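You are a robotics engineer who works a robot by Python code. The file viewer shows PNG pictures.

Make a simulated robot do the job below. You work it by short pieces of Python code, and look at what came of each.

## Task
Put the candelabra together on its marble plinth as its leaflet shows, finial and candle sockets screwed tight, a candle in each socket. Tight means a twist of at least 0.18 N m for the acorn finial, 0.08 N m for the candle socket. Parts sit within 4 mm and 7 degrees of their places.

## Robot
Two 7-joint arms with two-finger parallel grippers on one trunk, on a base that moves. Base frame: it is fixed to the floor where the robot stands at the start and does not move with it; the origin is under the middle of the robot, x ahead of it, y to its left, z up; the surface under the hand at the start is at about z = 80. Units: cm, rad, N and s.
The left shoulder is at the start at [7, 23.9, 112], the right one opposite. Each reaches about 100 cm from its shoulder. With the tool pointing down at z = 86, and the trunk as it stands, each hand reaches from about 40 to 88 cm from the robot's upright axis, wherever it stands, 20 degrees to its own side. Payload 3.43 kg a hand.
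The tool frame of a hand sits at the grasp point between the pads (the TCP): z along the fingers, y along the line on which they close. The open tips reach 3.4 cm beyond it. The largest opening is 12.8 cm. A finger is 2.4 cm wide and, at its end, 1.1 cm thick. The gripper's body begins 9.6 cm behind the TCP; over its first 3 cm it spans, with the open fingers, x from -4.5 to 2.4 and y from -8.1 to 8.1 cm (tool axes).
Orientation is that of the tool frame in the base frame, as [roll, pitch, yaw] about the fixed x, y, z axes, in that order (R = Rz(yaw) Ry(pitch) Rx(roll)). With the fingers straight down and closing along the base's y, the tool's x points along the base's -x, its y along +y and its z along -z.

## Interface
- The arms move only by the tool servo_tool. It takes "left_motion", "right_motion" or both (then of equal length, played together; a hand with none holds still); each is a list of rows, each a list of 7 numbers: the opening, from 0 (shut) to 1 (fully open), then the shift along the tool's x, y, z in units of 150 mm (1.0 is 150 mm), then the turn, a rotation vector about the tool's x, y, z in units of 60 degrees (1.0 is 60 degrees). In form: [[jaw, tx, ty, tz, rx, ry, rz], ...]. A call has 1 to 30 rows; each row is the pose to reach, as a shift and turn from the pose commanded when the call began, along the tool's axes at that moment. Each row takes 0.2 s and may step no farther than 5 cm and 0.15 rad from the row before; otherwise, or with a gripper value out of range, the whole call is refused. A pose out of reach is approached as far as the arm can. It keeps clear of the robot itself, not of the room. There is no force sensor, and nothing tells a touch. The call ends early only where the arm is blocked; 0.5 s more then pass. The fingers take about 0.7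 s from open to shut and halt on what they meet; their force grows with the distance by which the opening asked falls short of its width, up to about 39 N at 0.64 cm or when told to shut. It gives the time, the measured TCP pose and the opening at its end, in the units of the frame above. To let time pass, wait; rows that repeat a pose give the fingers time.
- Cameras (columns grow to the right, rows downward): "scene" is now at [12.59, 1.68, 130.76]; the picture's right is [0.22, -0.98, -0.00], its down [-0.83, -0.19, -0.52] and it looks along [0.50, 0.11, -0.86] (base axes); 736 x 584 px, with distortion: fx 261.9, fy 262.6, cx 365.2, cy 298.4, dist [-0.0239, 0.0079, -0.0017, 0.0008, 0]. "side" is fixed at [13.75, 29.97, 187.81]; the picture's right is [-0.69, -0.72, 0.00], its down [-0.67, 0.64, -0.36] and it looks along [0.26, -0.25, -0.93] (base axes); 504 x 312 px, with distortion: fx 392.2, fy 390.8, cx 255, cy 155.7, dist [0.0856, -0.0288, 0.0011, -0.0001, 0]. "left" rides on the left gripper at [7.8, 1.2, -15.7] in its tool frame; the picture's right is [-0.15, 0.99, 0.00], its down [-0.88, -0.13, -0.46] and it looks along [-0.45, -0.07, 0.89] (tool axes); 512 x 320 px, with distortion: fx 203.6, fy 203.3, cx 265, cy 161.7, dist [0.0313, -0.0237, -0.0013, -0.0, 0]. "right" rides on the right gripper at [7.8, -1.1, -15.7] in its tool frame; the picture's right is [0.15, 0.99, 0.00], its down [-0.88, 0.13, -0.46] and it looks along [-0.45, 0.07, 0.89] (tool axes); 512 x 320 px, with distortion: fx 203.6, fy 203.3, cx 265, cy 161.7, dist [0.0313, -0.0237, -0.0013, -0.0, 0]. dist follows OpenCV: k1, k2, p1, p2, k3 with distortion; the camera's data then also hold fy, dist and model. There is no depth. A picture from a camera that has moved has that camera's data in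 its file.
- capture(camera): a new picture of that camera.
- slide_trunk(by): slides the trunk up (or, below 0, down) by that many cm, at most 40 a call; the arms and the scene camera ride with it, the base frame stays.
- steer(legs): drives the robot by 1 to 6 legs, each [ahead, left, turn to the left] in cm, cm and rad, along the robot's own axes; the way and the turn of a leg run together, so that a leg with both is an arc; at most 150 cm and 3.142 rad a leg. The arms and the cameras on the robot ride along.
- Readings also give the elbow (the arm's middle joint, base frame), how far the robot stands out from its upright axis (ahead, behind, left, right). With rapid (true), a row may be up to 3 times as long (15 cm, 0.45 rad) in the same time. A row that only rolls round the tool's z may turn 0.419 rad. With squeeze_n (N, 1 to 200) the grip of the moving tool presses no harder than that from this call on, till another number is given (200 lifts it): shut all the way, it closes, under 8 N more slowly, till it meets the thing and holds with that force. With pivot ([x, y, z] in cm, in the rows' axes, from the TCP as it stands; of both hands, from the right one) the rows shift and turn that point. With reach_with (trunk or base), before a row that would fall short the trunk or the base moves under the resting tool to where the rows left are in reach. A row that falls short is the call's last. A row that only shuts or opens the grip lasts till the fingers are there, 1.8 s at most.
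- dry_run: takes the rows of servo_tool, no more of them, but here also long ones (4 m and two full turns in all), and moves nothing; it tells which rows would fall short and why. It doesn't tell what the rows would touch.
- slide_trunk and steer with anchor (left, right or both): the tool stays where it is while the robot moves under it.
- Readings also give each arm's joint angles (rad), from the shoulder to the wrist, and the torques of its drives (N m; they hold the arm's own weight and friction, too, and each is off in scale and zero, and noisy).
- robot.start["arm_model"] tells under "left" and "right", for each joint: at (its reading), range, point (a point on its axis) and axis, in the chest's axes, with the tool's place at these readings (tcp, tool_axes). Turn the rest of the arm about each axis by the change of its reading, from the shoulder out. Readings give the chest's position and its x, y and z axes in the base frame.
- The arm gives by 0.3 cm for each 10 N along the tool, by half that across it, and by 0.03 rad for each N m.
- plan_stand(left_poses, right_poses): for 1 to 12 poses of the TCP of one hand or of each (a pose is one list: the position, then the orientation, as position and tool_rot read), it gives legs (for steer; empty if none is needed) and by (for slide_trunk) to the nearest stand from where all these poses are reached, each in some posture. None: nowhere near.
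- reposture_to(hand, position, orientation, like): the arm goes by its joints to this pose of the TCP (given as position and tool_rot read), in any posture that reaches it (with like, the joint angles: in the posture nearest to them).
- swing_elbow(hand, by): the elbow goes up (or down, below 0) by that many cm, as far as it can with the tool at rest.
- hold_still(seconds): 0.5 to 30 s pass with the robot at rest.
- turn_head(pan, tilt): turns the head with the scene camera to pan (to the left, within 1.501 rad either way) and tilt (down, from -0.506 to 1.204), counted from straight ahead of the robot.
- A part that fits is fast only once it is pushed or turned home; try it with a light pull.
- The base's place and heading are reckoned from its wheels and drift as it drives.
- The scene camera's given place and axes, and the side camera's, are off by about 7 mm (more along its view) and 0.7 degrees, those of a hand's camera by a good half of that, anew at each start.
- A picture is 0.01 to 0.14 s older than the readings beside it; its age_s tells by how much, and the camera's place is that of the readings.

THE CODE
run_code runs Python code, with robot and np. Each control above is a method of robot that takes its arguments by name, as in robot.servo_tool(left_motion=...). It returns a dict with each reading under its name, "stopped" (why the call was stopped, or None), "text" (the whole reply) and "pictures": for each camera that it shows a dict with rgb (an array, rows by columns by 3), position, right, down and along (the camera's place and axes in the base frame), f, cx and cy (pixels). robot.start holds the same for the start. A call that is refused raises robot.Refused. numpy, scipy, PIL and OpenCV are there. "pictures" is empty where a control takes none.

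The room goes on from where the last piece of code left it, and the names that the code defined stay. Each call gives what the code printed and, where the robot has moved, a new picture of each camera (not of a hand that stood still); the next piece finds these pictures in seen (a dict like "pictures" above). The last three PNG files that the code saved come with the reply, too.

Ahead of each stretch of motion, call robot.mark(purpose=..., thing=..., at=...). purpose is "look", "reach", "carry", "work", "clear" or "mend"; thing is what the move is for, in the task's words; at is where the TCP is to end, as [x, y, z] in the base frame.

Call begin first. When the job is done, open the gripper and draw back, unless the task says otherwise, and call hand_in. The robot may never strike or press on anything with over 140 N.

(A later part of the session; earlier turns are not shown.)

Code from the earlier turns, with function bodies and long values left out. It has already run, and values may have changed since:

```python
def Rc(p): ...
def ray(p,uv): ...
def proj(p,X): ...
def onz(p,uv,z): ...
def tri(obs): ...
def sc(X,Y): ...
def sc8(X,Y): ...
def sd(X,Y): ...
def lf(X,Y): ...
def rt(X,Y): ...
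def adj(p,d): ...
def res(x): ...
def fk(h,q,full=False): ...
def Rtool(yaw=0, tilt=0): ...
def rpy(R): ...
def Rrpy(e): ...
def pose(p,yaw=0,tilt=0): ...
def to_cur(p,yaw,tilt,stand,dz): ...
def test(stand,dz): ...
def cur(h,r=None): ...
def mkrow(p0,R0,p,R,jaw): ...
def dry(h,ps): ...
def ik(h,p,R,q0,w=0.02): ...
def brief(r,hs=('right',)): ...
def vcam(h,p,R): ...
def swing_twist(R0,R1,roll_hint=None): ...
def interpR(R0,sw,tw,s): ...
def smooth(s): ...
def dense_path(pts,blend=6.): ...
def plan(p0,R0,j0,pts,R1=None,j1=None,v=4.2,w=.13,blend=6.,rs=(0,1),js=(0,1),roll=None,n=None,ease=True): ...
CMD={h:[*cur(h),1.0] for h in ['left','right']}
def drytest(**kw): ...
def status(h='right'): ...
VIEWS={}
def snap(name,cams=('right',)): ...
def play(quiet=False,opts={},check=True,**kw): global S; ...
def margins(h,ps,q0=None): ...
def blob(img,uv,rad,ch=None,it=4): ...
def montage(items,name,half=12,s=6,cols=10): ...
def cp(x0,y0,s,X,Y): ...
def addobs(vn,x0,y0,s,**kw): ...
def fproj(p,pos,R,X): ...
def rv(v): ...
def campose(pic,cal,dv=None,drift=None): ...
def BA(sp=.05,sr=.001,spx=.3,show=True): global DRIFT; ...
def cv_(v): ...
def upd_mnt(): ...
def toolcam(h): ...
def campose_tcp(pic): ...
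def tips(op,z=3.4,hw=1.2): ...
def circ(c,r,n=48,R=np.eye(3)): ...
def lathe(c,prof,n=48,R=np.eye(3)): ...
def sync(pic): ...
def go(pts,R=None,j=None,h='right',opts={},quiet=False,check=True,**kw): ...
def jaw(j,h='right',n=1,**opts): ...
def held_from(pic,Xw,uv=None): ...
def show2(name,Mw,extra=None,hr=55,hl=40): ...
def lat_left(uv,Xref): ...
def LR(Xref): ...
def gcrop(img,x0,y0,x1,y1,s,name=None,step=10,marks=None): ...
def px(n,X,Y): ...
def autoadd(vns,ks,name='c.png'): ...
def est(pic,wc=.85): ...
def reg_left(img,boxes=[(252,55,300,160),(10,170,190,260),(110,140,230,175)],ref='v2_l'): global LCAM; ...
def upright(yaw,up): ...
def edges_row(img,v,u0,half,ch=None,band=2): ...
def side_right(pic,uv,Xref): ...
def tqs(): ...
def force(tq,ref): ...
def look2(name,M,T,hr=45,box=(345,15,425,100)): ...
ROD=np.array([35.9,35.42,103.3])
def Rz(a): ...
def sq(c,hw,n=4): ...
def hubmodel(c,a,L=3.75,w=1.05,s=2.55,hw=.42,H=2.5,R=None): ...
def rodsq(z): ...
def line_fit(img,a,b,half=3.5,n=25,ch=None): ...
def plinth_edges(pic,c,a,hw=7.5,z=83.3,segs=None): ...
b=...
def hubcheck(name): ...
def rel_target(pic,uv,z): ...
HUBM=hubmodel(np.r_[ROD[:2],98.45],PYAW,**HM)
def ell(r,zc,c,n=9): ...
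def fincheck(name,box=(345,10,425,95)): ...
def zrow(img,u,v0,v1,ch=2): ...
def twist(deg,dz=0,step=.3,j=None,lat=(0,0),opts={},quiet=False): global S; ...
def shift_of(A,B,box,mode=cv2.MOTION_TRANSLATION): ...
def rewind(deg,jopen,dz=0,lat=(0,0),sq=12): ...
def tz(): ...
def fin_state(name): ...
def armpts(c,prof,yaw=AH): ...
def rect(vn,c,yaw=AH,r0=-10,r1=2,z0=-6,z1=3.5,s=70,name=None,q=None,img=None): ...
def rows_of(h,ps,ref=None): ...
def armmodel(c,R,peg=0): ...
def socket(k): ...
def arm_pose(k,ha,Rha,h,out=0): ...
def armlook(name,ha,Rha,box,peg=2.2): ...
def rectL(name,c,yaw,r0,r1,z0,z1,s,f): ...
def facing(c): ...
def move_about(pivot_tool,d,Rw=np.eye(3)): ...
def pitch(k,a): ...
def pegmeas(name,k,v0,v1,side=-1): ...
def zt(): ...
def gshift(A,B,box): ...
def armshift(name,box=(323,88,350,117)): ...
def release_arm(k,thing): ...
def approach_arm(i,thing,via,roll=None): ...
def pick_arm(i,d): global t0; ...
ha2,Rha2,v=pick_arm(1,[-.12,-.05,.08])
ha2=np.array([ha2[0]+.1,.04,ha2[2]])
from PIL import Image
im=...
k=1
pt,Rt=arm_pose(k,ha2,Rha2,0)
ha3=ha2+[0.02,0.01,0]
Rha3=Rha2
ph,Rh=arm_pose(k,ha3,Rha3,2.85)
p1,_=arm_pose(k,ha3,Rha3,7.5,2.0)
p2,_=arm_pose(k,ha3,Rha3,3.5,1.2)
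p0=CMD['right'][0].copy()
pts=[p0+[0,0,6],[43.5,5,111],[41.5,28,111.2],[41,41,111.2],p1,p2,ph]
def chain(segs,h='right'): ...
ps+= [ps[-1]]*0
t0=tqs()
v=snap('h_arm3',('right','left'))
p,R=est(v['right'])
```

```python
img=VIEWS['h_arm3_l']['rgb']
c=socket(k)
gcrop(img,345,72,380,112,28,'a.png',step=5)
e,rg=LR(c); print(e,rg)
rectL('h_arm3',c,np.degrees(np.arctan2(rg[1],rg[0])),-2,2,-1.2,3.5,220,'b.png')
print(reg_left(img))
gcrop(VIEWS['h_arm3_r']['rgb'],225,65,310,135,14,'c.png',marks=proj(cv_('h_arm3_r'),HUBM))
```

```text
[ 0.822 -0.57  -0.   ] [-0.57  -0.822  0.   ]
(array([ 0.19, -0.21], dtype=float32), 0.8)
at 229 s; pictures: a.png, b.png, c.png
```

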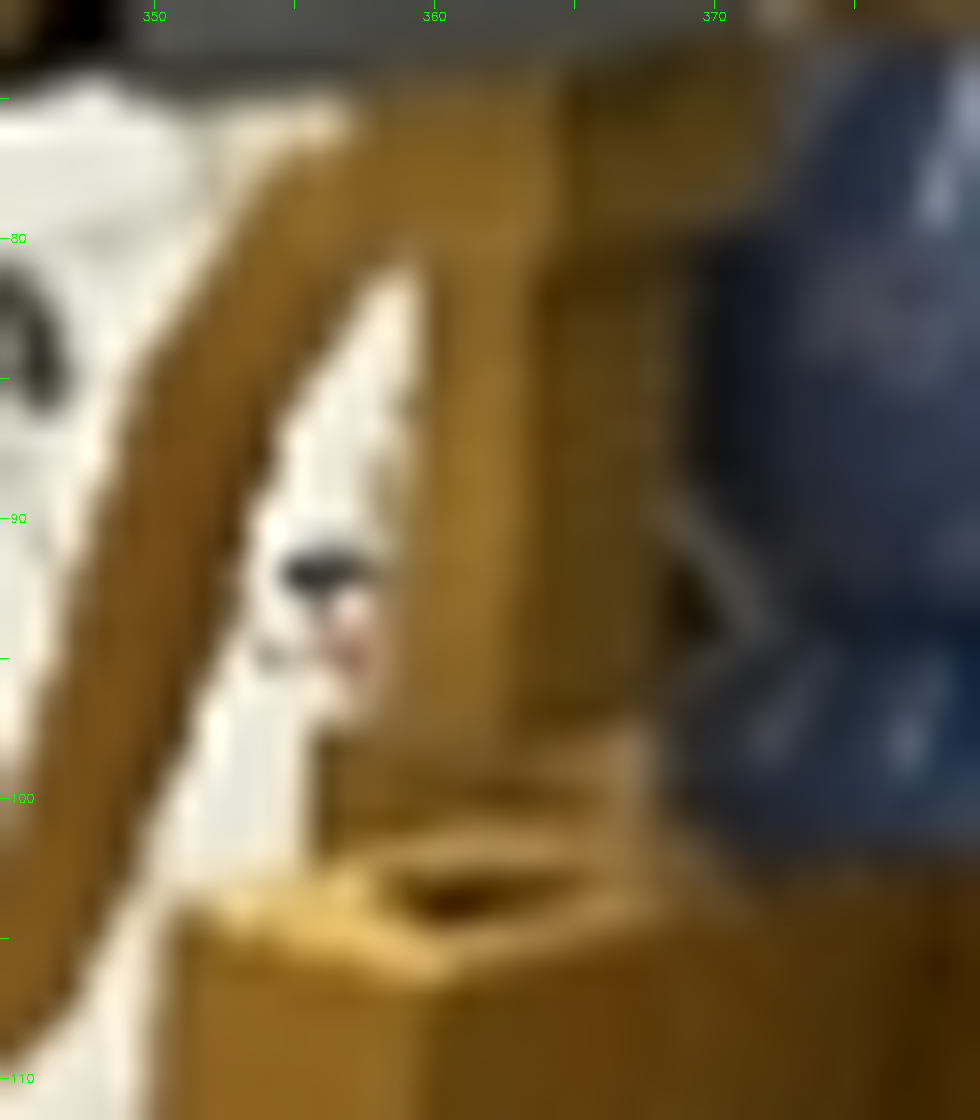

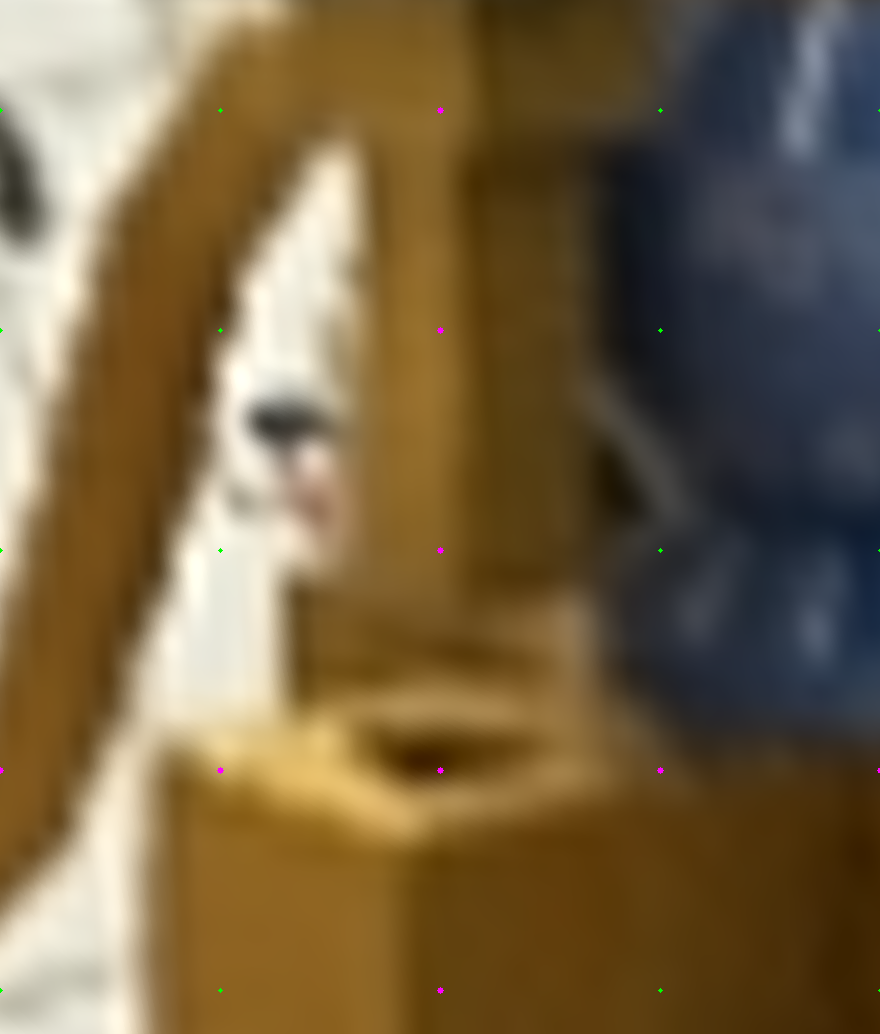

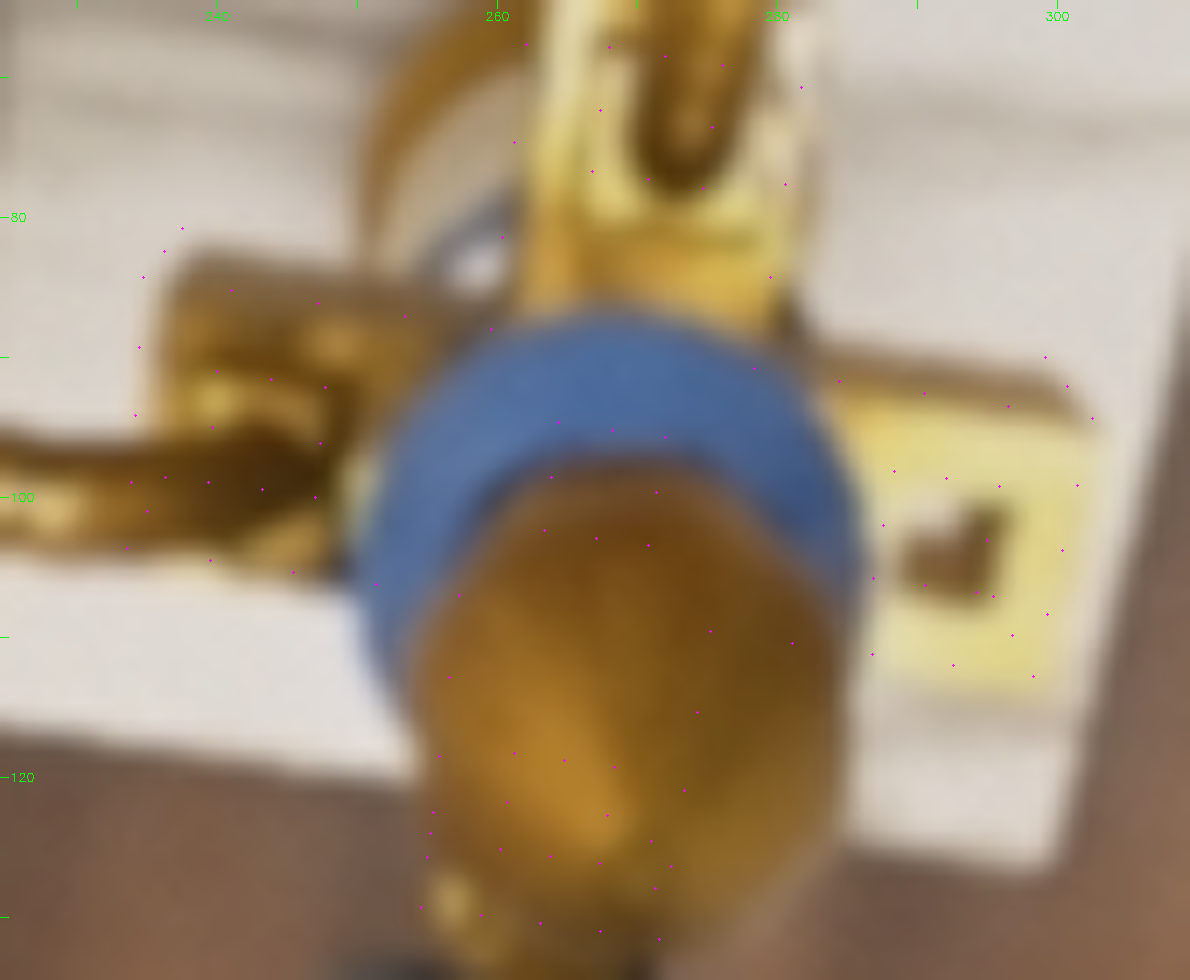

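```python
p0=CMD['right'][0].copy()
go([p0+[-.06,.17,-.35]],n=2,ease=False)
def peglook(name,ha,Rha,k,boxes=[(252,50,290,90)]):
    v=snap(name,('right','left')); print(reg_left(v['left']['rgb'],boxes=boxes))
    c=socket(k); e,rg=LR(c)
    rectL(name,c,np.degrees(np.arctan2(rg[1],rg[0])),-2,2,-1.2,3.5,220,'b.png')
    gcrop(VIEWS[name+'_r']['rgb'],225,65,310,135,14,'a.png',marks=proj(cv_(name+'_r'),HUBM))
    p,R=campose_tcp(v['right']); print('peg bottom off (cam)',p+R@ha+R@Rha@[0,0,-2.2]-c,'rg',rg)
peglook('h_arm3b',ha3,Rha3,k); print(force(tqs(),t0))
```

```text
right t 229.8 p [ 35.77  39.19 105.41] err [-0.02 -0.03  0.05] rerr [ 0.002 -0.001  0.   ] open 0.85 chest z 140.12 
    q [1.445, -0.017, -1.721, 1.637, -1.723, 1.396, -2.716] tq [27.64, -2.08, 8.77, 0.58, 0.18, -0.03, -0.14]
(array([ 0.33, -0.36], dtype=float32), 0.972)
peg bottom off (cam) [-0.01   0.033  0.29 ] rg [-0.57  -0.822  0.   ]
[ 0.2 -0.5  0.5]
at 230 s; pictures: scene, right, side, b.png, a.png
```

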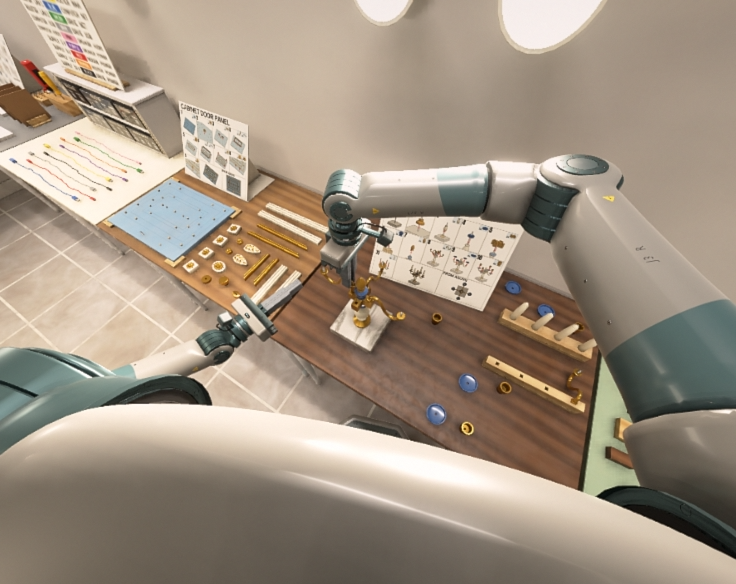

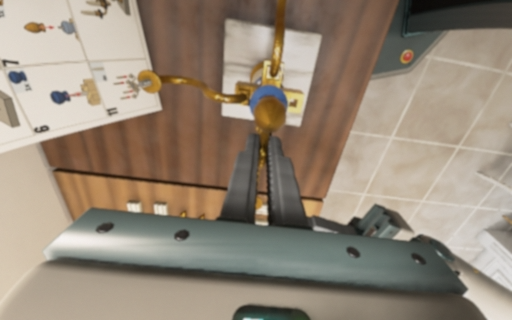

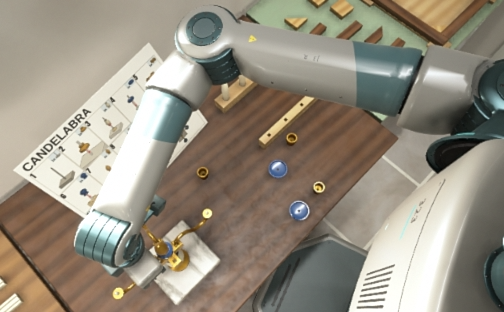

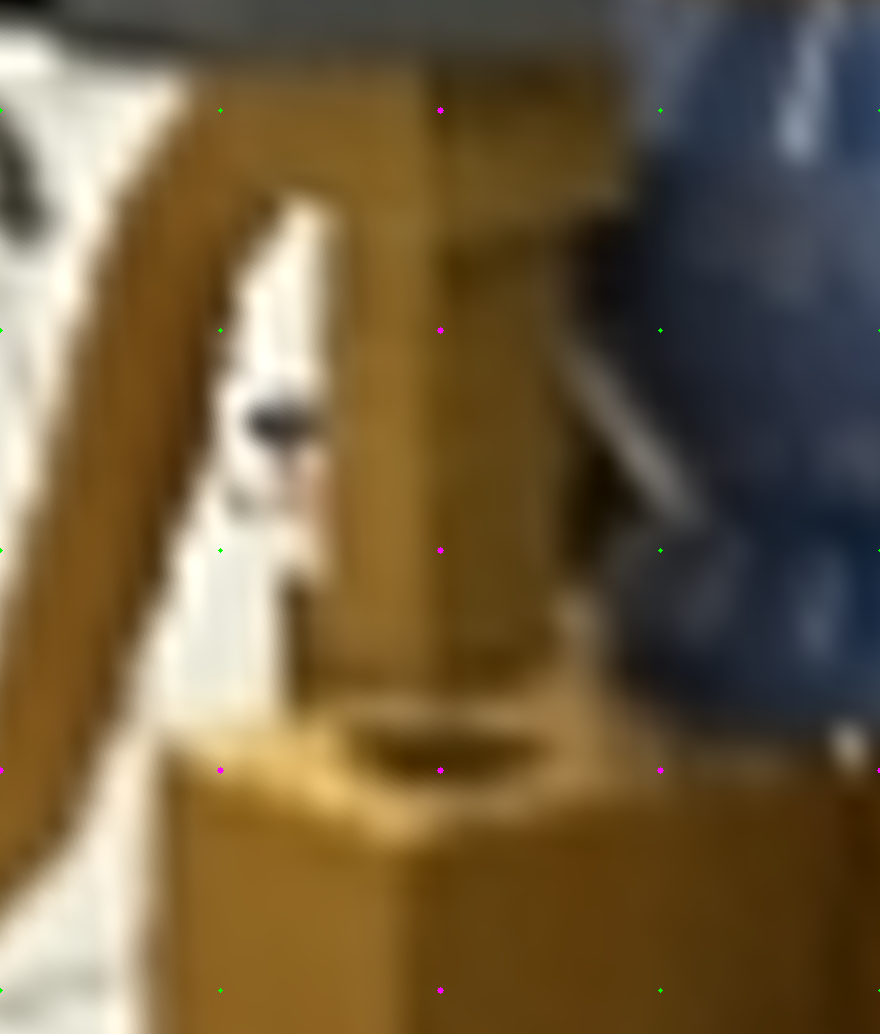

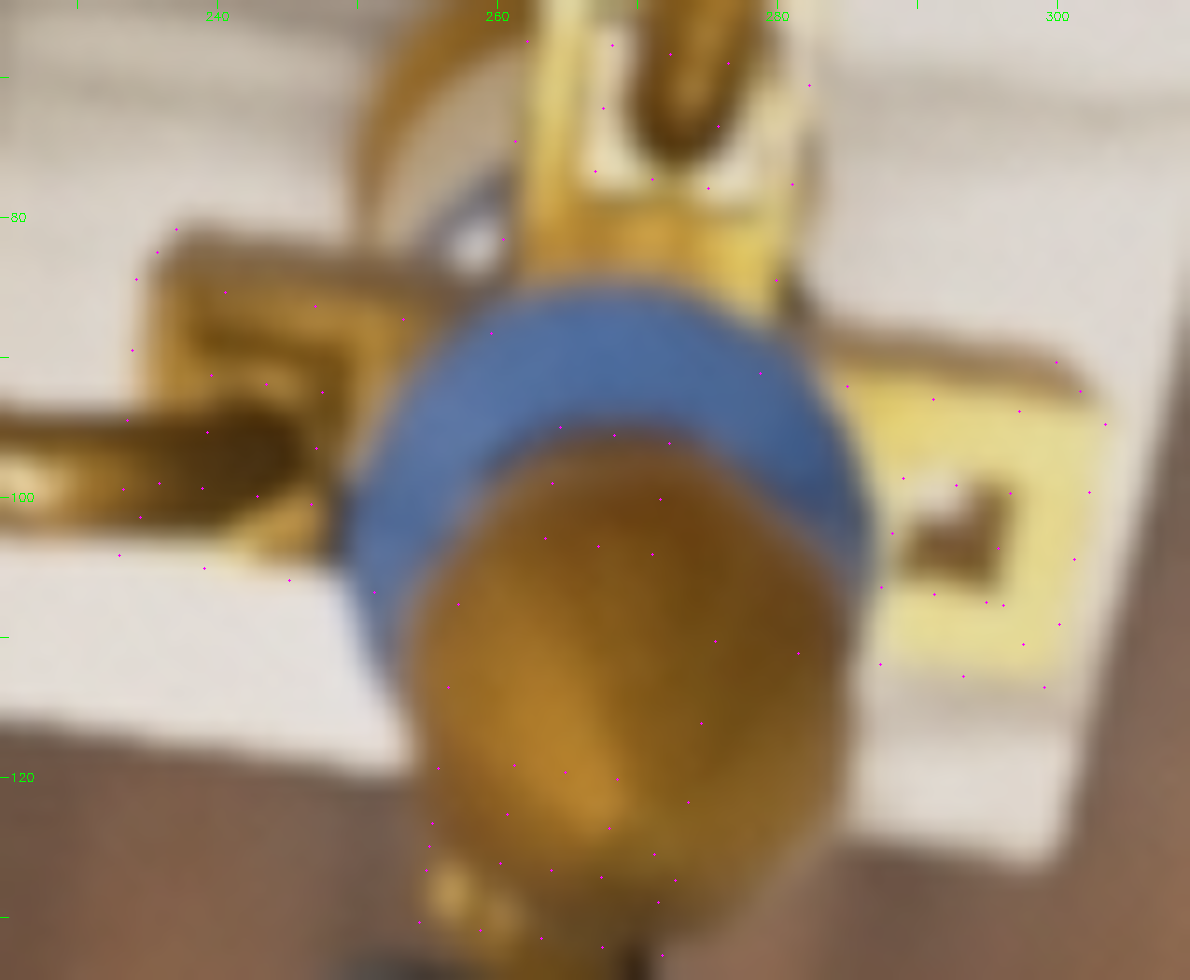

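```python
def insert_arm(thing,d=(0,0)):
    p0=CMD['right'][0].copy()
    go([[p0[0]+d[0],p0[1]+d[1],104.3]],v=.4,ease=False)
    F=force(tqs(),t0); print(F,zt())
    if F[2]>6 or np.linalg.norm(F[:2])>6: return False
    p0=CMD['right'][0].copy()
    robot.mark(purpose='work',thing=thing,at=[float(p0[0]),float(p0[1]),102.9])
    go([[p0[0]+.02*F[0],p0[1]+.02*F[1],102.6]],v=.45,ease=False)
    F=force(tqs(),t0); print(F,zt())
    if np.linalg.norm(F[:2])>8: return False
    p0=CMD['right'][0].copy()
    go([[p0[0]+.025*F[0],p0[1]+.025*F[1],101.7]],v=.35,ease=False)
    F=force(tqs(),t0); print(F,zt()); return True
ok=insert_arm('third arm',(0,-.02))
v=snap('in3',('right','left')); print(reg_left(v['left']['rgb'],boxes=[(252,50,290,80)]))
armlook('in3',ha3,Rha3,(270,20,410,145))
```

```text
right t 231.0 p [ 35.76  39.14 104.32] err [-0.03 -0.06  0.02] rerr [0.004 0.002 0.002] open 0.85 chest z 140.12 
    q [1.431, -0.019, -1.733, 1.628, -1.735, 1.384, -2.721] tq [27.97, -0.22, 8.3, 0.35, -0.09, 0.34, -0.13]
[-1.5  0.5  0.7] 104.32
right t 232.1 p [ 35.76  39.24 102.93] err [-0.    0.03  0.33] rerr [0.001 0.    0.001] open 0.85 chest z 140.03 
    q [1.412, -0.024, -1.749, 1.611, -1.751, 1.372, -2.726] tq [24.96, -1.27, 6.12, -0.38, -0.17, -0.1, -0.16]
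[-1.  -1.7  8.3] 102.93
right t 232.9 p [ 35.76  39.25 102.91] err [0.02 0.08 1.21] rerr [ 0.001 -0.001  0.001] open 0.85 chest z 140.09 
    q [1.41, -0.028, -1.749, 1.602, -1.751, 1.372, -2.731] tq [16.49, -0.92, -1.25, -2.12, -0.33, -0.23, -0.16]
[-1.5 -3.3 29.4] 102.91
(array([-0.08,  0.16], dtype=float32), 0.993)
at 233 s; pictures: scene, right, left, side, a.png, b.png
```

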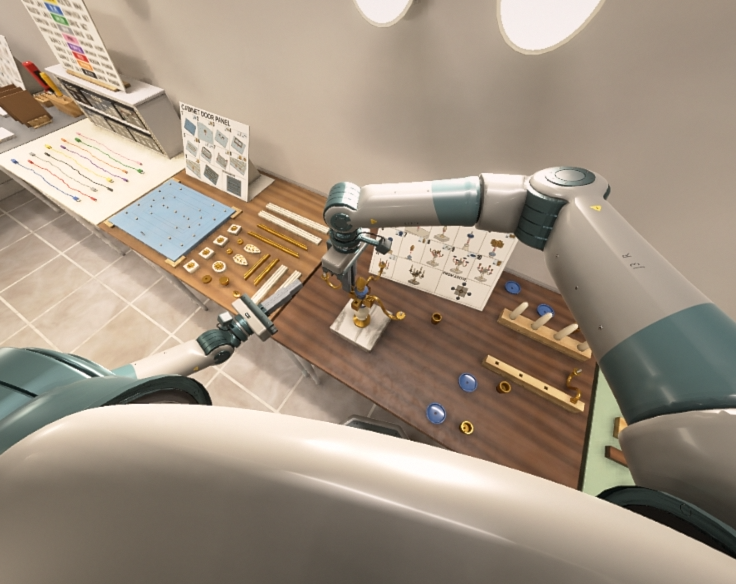

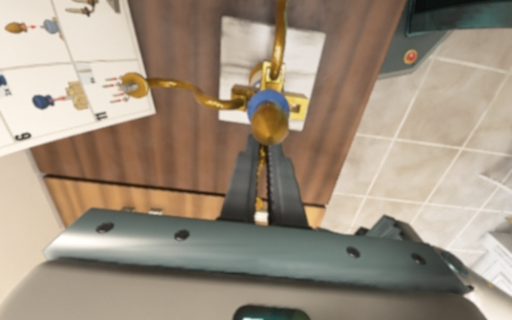

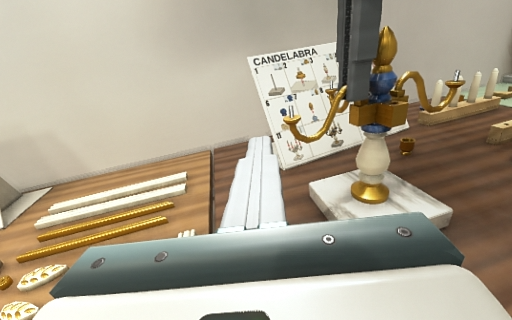

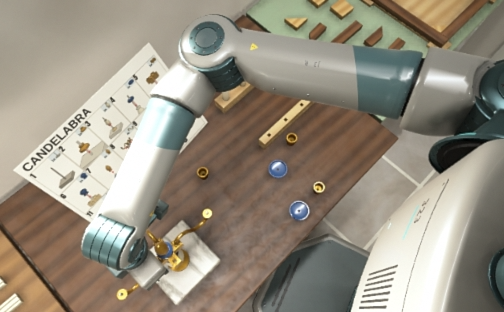

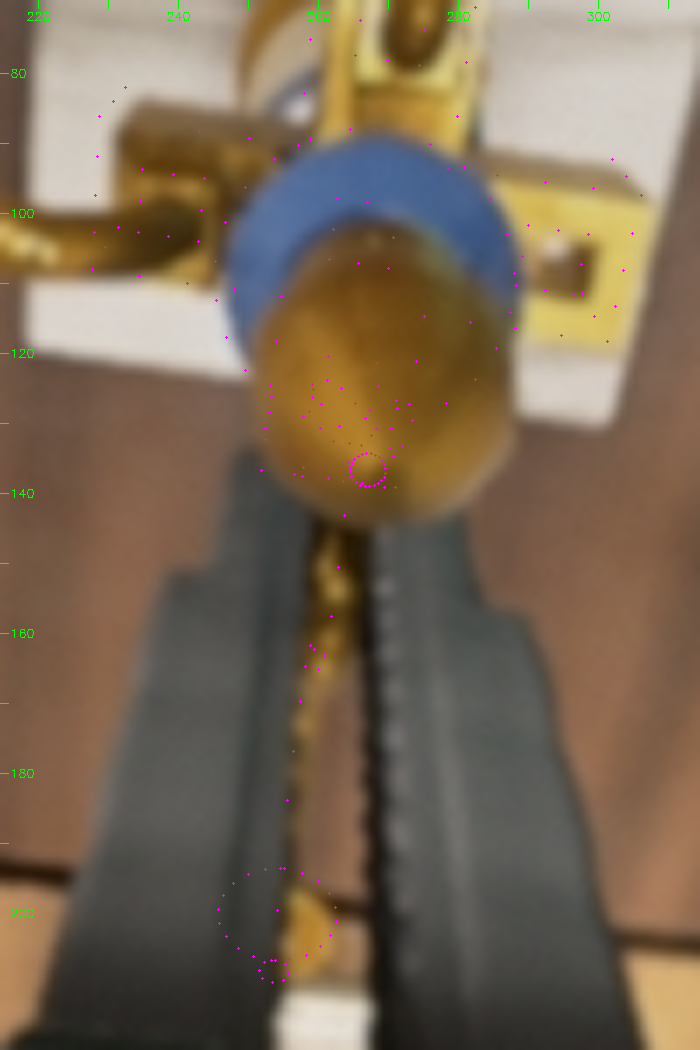

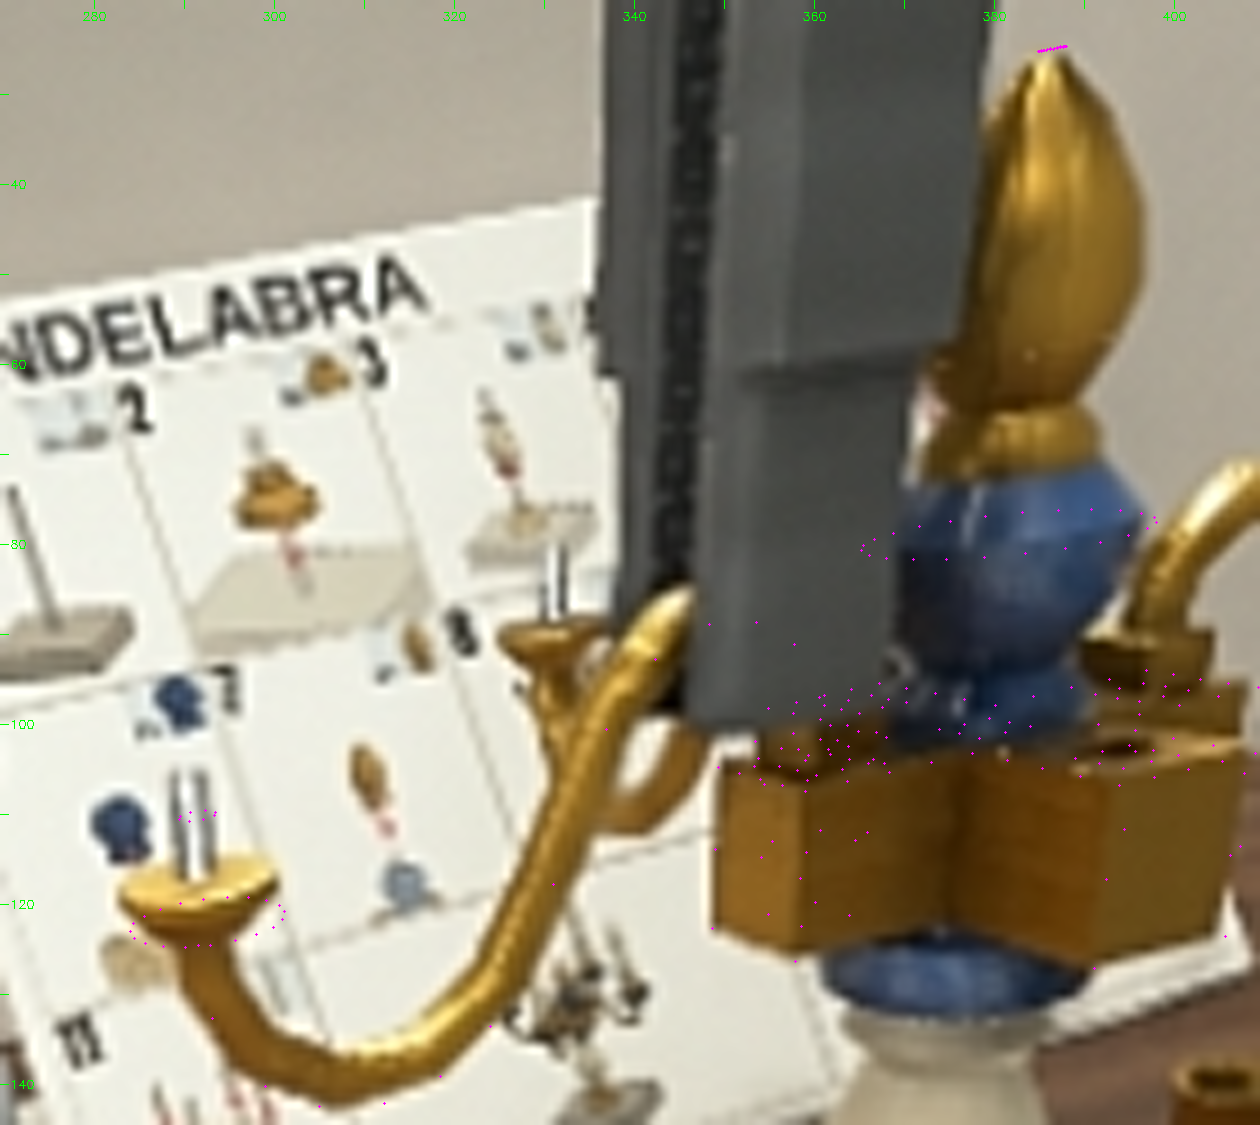

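```python
p0=CMD['right'][0].copy()
go([[p0[0],p0[1]+.02,103.25]],v=.6,ease=False)
F=force(tqs(),t0); z=zt(); print(F,z)
if z<103.08 and F[2]<-2.5:
    release_arm(1,'third arm')
    p0=CMD['right'][0].copy()
    v=approach_arm(3,'fourth arm',[p0+[0,.4,9.5],p0+[4,-8,9.5],[43,10,109]])
    gcrop(v['left']['rgb'],275,20,480,145,6,'b.png')
```

```text
right t 234.0 p [ 35.72  39.14 103.2 ] err [-0.02 -0.05 -0.05] rerr [ 0.007 -0.003  0.004] open 0.85 chest z 139.97 
    q [1.417, -0.019, -1.747, 1.628, -1.756, 1.37, -2.716] tq [28.01, -1.18, 8.19, 1.71, 0.81, 0.52, -0.04]
[ 1.5  3.  -1.4] 103.2
at 234 s; pictures: scene, right, left, side
```

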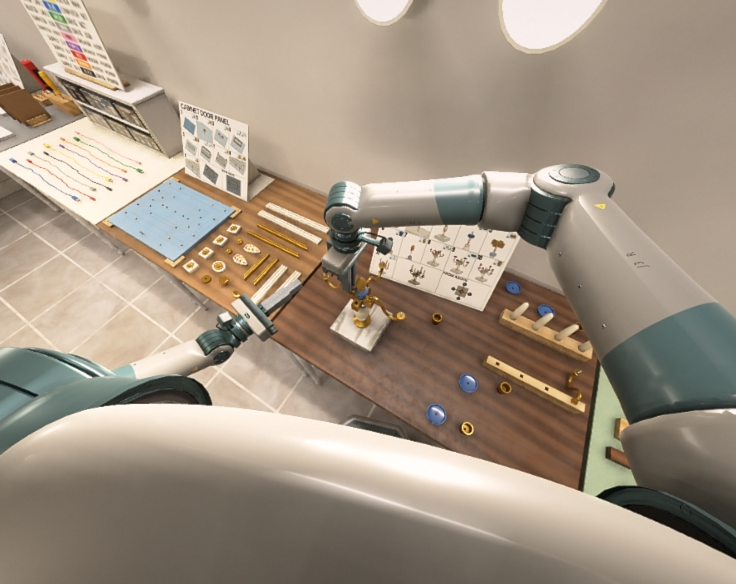

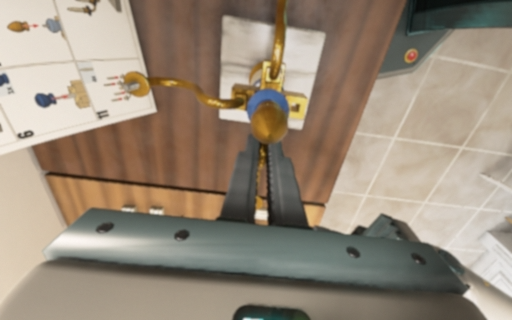

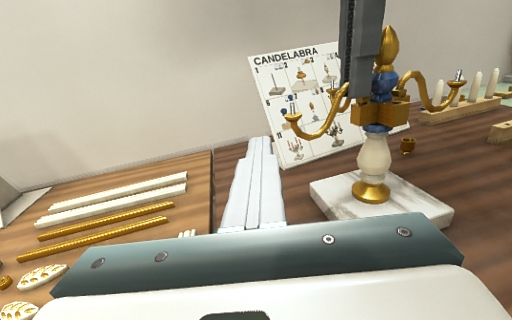

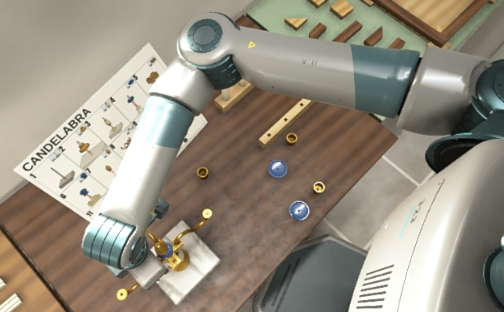

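```python
v=snap('in3b',('right','left')); print(reg_left(v['left']['rgb'],boxes=[(252,50,290,80)]))
A=VIEWS['in3_l']['rgb'];B=v['left']['rgb']
print('hub',gshift(A,B,(346,106,406,130)),'disc',gshift(A,B,(283,112,302,127)),'bend',gshift(A,B,(295,128,325,145)),'finger',gshift(A,B,(345,55,372,68)))
a=gcrop(A,340,75,390,130,14); b=gcrop(B,340,75,390,130,14)
print(type(a))
im=np.hstack([np.array(a),np.array(b)]); Image.fromarray(im).save('a.png')
A=VIEWS['in3_r']['rgb'];B=v['right']['rgb']; print('disc in hand',gshift(A,B,(256,193,266,208)))
```

```text
(array([ 0.53, -0.35], dtype=float32), 0.983)
Traceback (most recent call last):
  File "code92", line 3, in <module>
    print('hub',gshift(A,B,(346,106,406,130)),'disc',gshift(A,B,(283,112,302,127)),'bend',gshift(A,B,(295,128,325,145)),'finger',gshift(A,B,(345,55,372,68)))
                                                                                                                                 ~~~~~~^^^^^^^^^^^^^^^^^^^^^
  File "code73", line 5, in gshift
    cc,w=cv2.findTransformECC(f(A)[y0:y1,x0:x1],f(B),w,cv2.MOTION_TRANSLATION,(3,80,1e-5),None,3)
         ~~~~~~~~~~~~~~~~~~~~^^^^^^^^^^^^^^^^^^^^^^^^^^^^^^^^^^^^^^^^^^^^^^^^^^^^^^^^^^^^^^^^^^^^
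cv2.error: OpenCV(4.12.0) /io/opencv/modules/video/src/ecc.cpp:589: error: (-7:Iterations do not converge) The algorithm stopped before its convergence. The correlation is going to be minimized. Images may be uncorrelated or non-overlapped in function 'findTransformECC'
at 234 s; pictures: none, as the robot has not moved
```

```python
A=VIEWS['in3_l']['rgb'];B=VIEWS['in3b_l']['rgb']
def gs(A,B,box):
    try: return gshift(A,B,box)
    except Exception as e: return None
print('hub',gs(A,B,(346,106,406,130)),'disc',gs(A,B,(283,112,302,127)),'bend',gs(A,B,(295,128,325,145)),'finger',gs(A,B,(335,85,360,102)))
gcrop(A,340,75,390,130,14,'a.png'); gcrop(B,340,75,390,130,14,'b.png')
Image.fromarray(np.hstack([np.array(Image.open('a.png')),np.array(Image.open('b.png'))])).save('a.png')
A=VIEWS['in3_r']['rgb'];B=VIEWS['in3b_r']['rgb']; print('disc in hand',gs(A,B,(256,193,266,208)),'hub',gs(A,B,(285,90,310,122)))
```

```text
hub [ 1.32 -0.2 ] disc [ 1.5 -2.9] bend [ 1.47 -2.42] finger [ 1.79 -3.14]
disc in hand [ 0.19 -0.91] hub [-0.68 -0.97]
at 234 s; pictures: b.png, a.png
```

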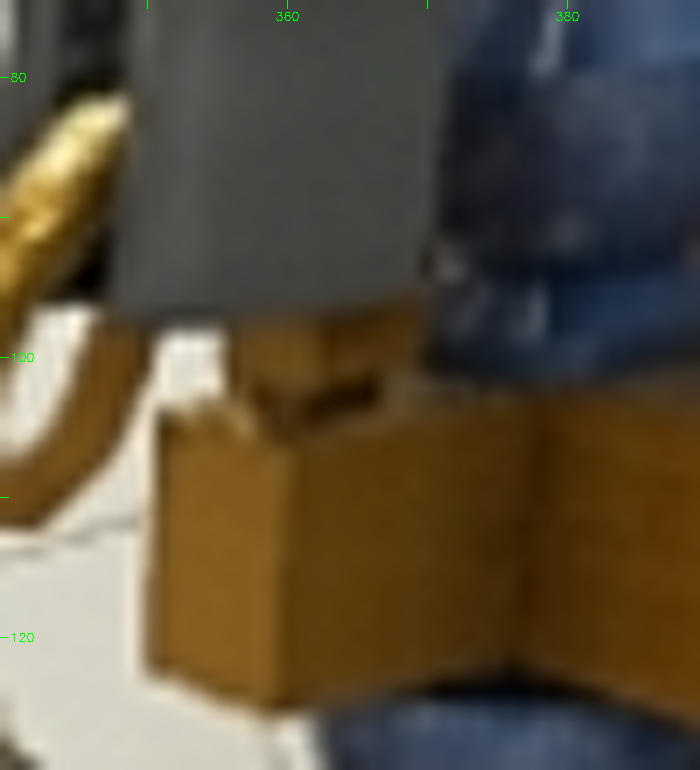

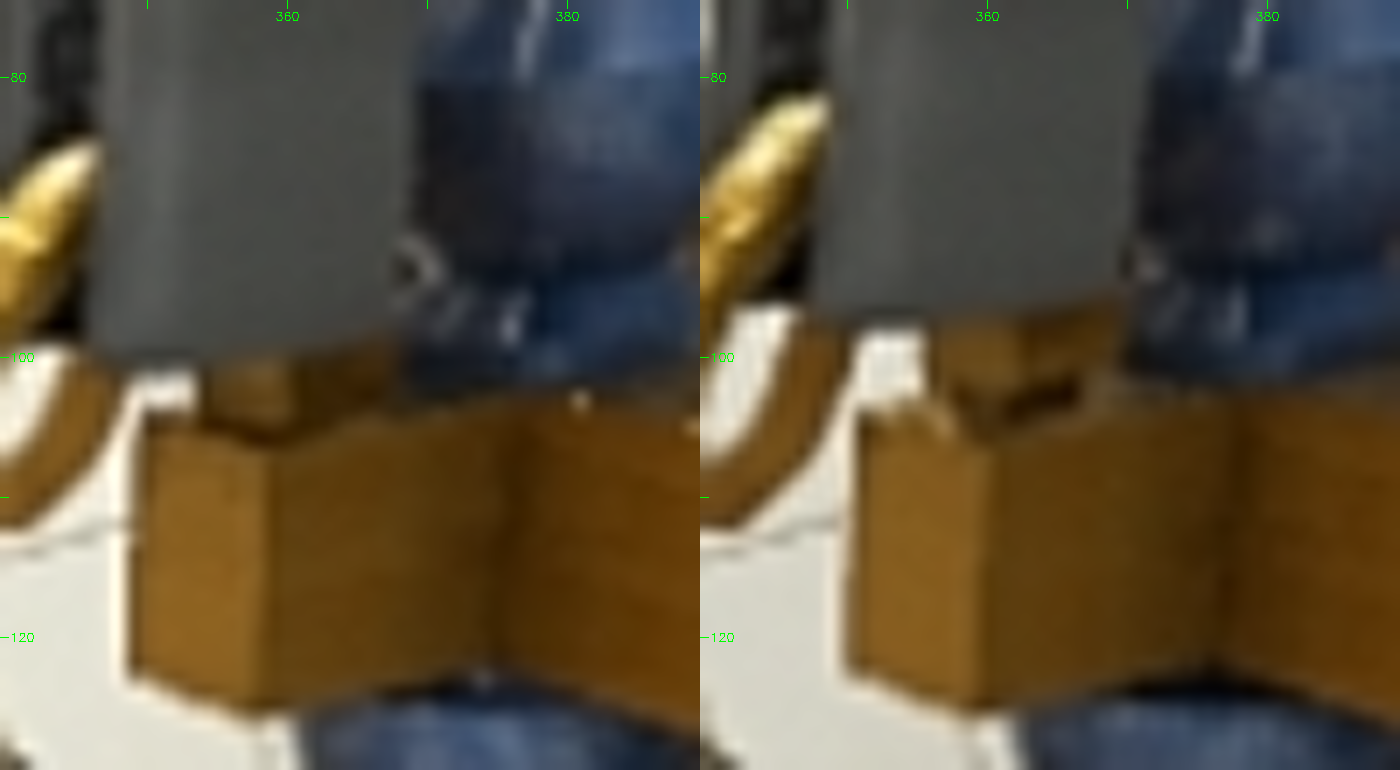

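```python
p0=CMD['right'][0].copy()
robot.mark(purpose='mend',thing='third arm',at=[35.78,39.2,105.4])
go([[35.78,39.21,105.45]],v=.7,ease=False)
print(force(tqs(),t0))
peglook('h_arm3c',ha3,Rha3,1)
A=VIEWS['h_arm3b_r']['rgb'];B=VIEWS['h_arm3c_r']['rgb']; print('disc in hand',gs(A,B,(256,193,266,208)),'hub',gs(A,B,(285,88,308,118)))
A=VIEWS['h_arm3b_l']['rgb'];B=VIEWS['h_arm3c_l']['rgb']; print('hub',gs(A,B,(346,106,406,130)),'disc',gs(A,B,(280,88,304,104)),'peg',gs(A,B,(356,84,368,98)))
```

```text
right t 235.3 p [ 35.94  39.1  105.48] err [ 0.16 -0.11  0.03] rerr [ 0.001 -0.001 -0.001] open 0.85 chest z 140.14 
    q [1.447, -0.019, -1.723, 1.634, -1.719, 1.395, -2.719] tq [28.67, -0.83, 8.5, 0.08, 0.37, 0.11, -0.17]
[-0.2  0.3 -0.3]
(array([ 0.26, -0.29], dtype=float32), 0.963)
peg bottom off (cam) [0.007 0.162 0.405] rg [-0.57  -0.822  0.   ]
disc in hand [ 0.46 -0.58] hub [0.94 0.06]
hub [-0.18  0.15] disc [-0.3   0.69] peg [-0.59  1.26]
at 235 s; pictures: scene, right, side, b.png, a.png
```

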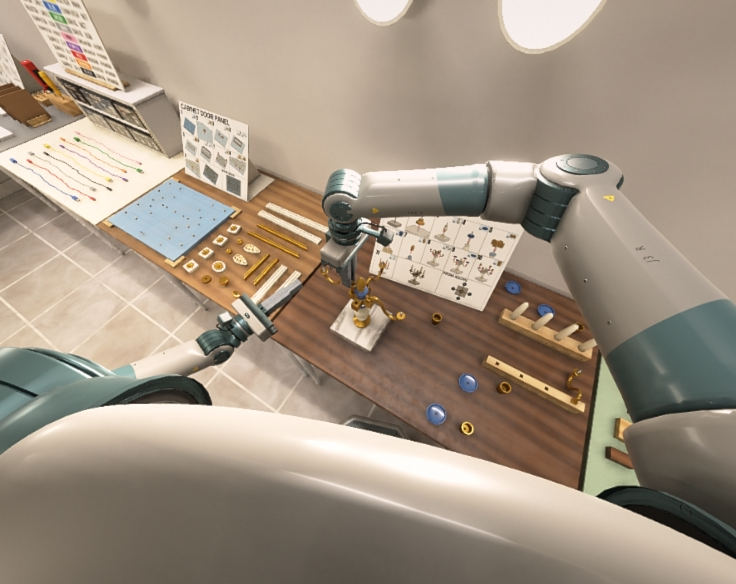

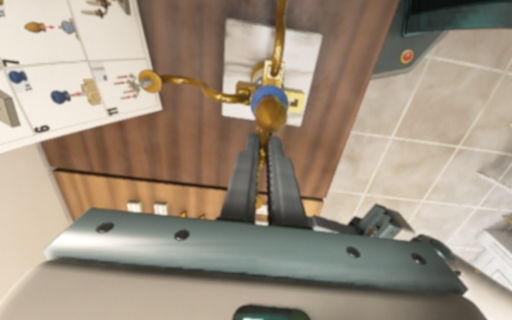

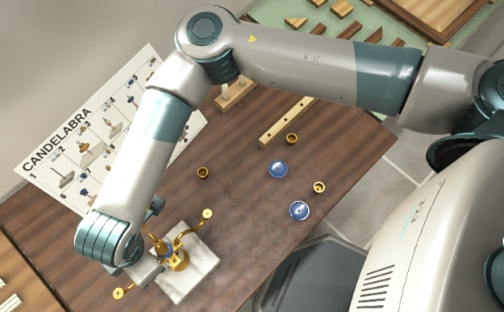

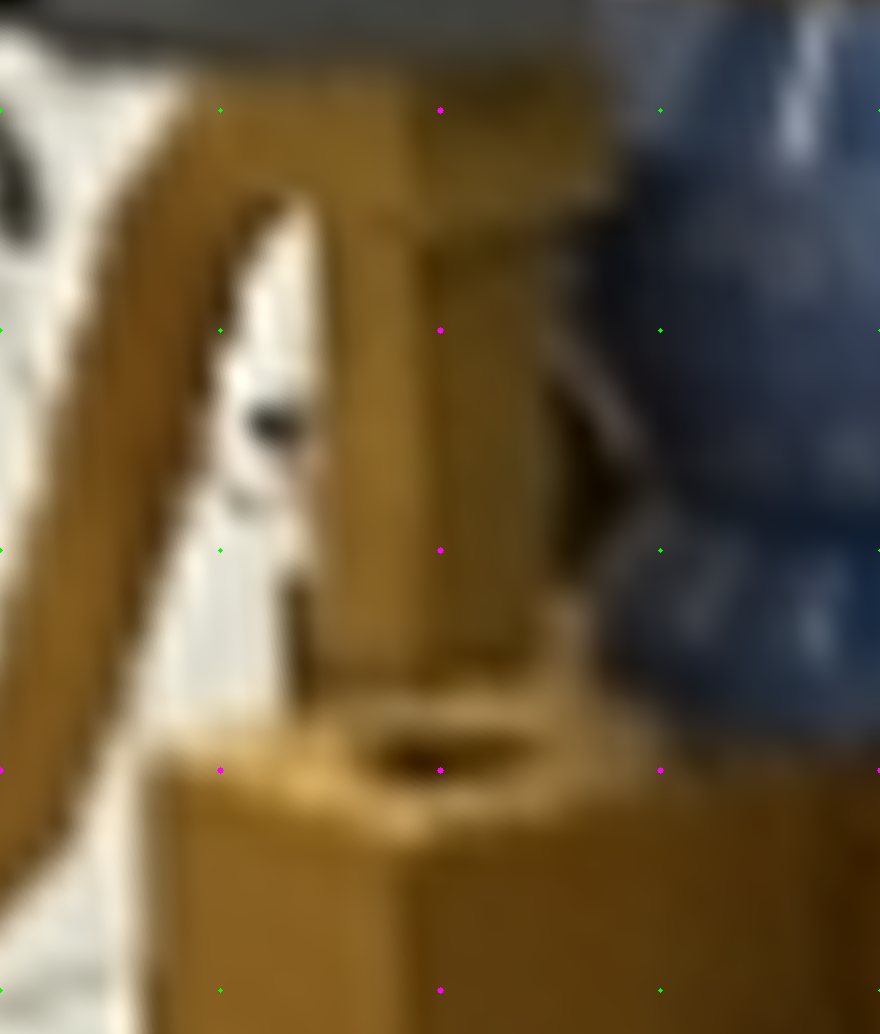

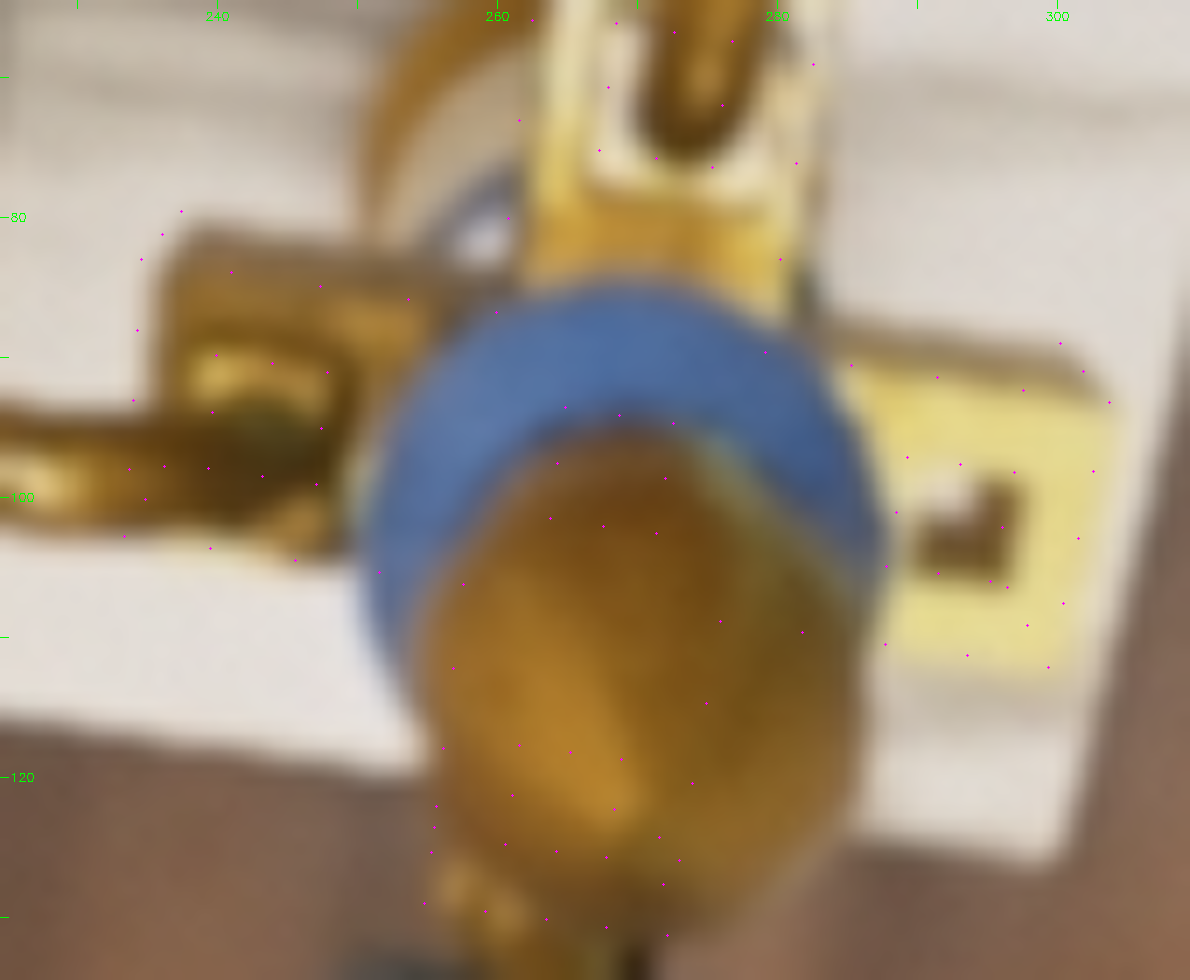

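```python
print([k for k in VIEWS][:60])
gcrop(VIEWS['chk2_r']['rgb'],370,100,480,260,8,'a.png',step=50)
gcrop(VIEWS['v2_l']['rgb'],245,30,420,175,7,'b.png',step=50)
```

```text
['v0_l', 'v0_r', 'v1_r', 'v1_l', 'v2_r', 'v2_l', 's0_s', 's0_r', 's0_l', 's0_d', 's1_r', 's1_l', 's1_s', 'v0_s', 'g_foot_r', 'g_foot_l', 'h_foot_r', 'h_foot_l', 'h_foot2_r', 'h_foot2_l', 'h_foot3_r', 'h_foot3_l', 'h_foot4_r', 'h_foot4_l', 'h_foot5_r', 'h_foot6_r', 'h_foot6_l', 'foot_done_r', 'foot_done_l', 'a_vase_r', 'a_vase_l', 'g_vase_r', 'h_vase_r', 'h_vase_l', 'h_vase2_r', 'h_vase2_l', 'h_vase3_r', 'h_vase3_l', 'h_vase4_r', 'h_vase4_l', 'h_vase5_r', 'h_vase5_l', 'a_bead_r', 'a_bead_l', 'g_bead_r', 'h_bead_r', 'h_bead_l', 'h_bead2_r', 'h_bead2_l', 'h_bead3_r', 'h_bead3_l', 'h_bead4_r', 'h_bead4_l', 'a_hub_r', 'a_hub_l', 'g_hub_r', 'h_hub_r', 'h_hub_l', 'h_hub2_r', 'h_hub2_l']
at 235 s; pictures: a.png, b.png
```

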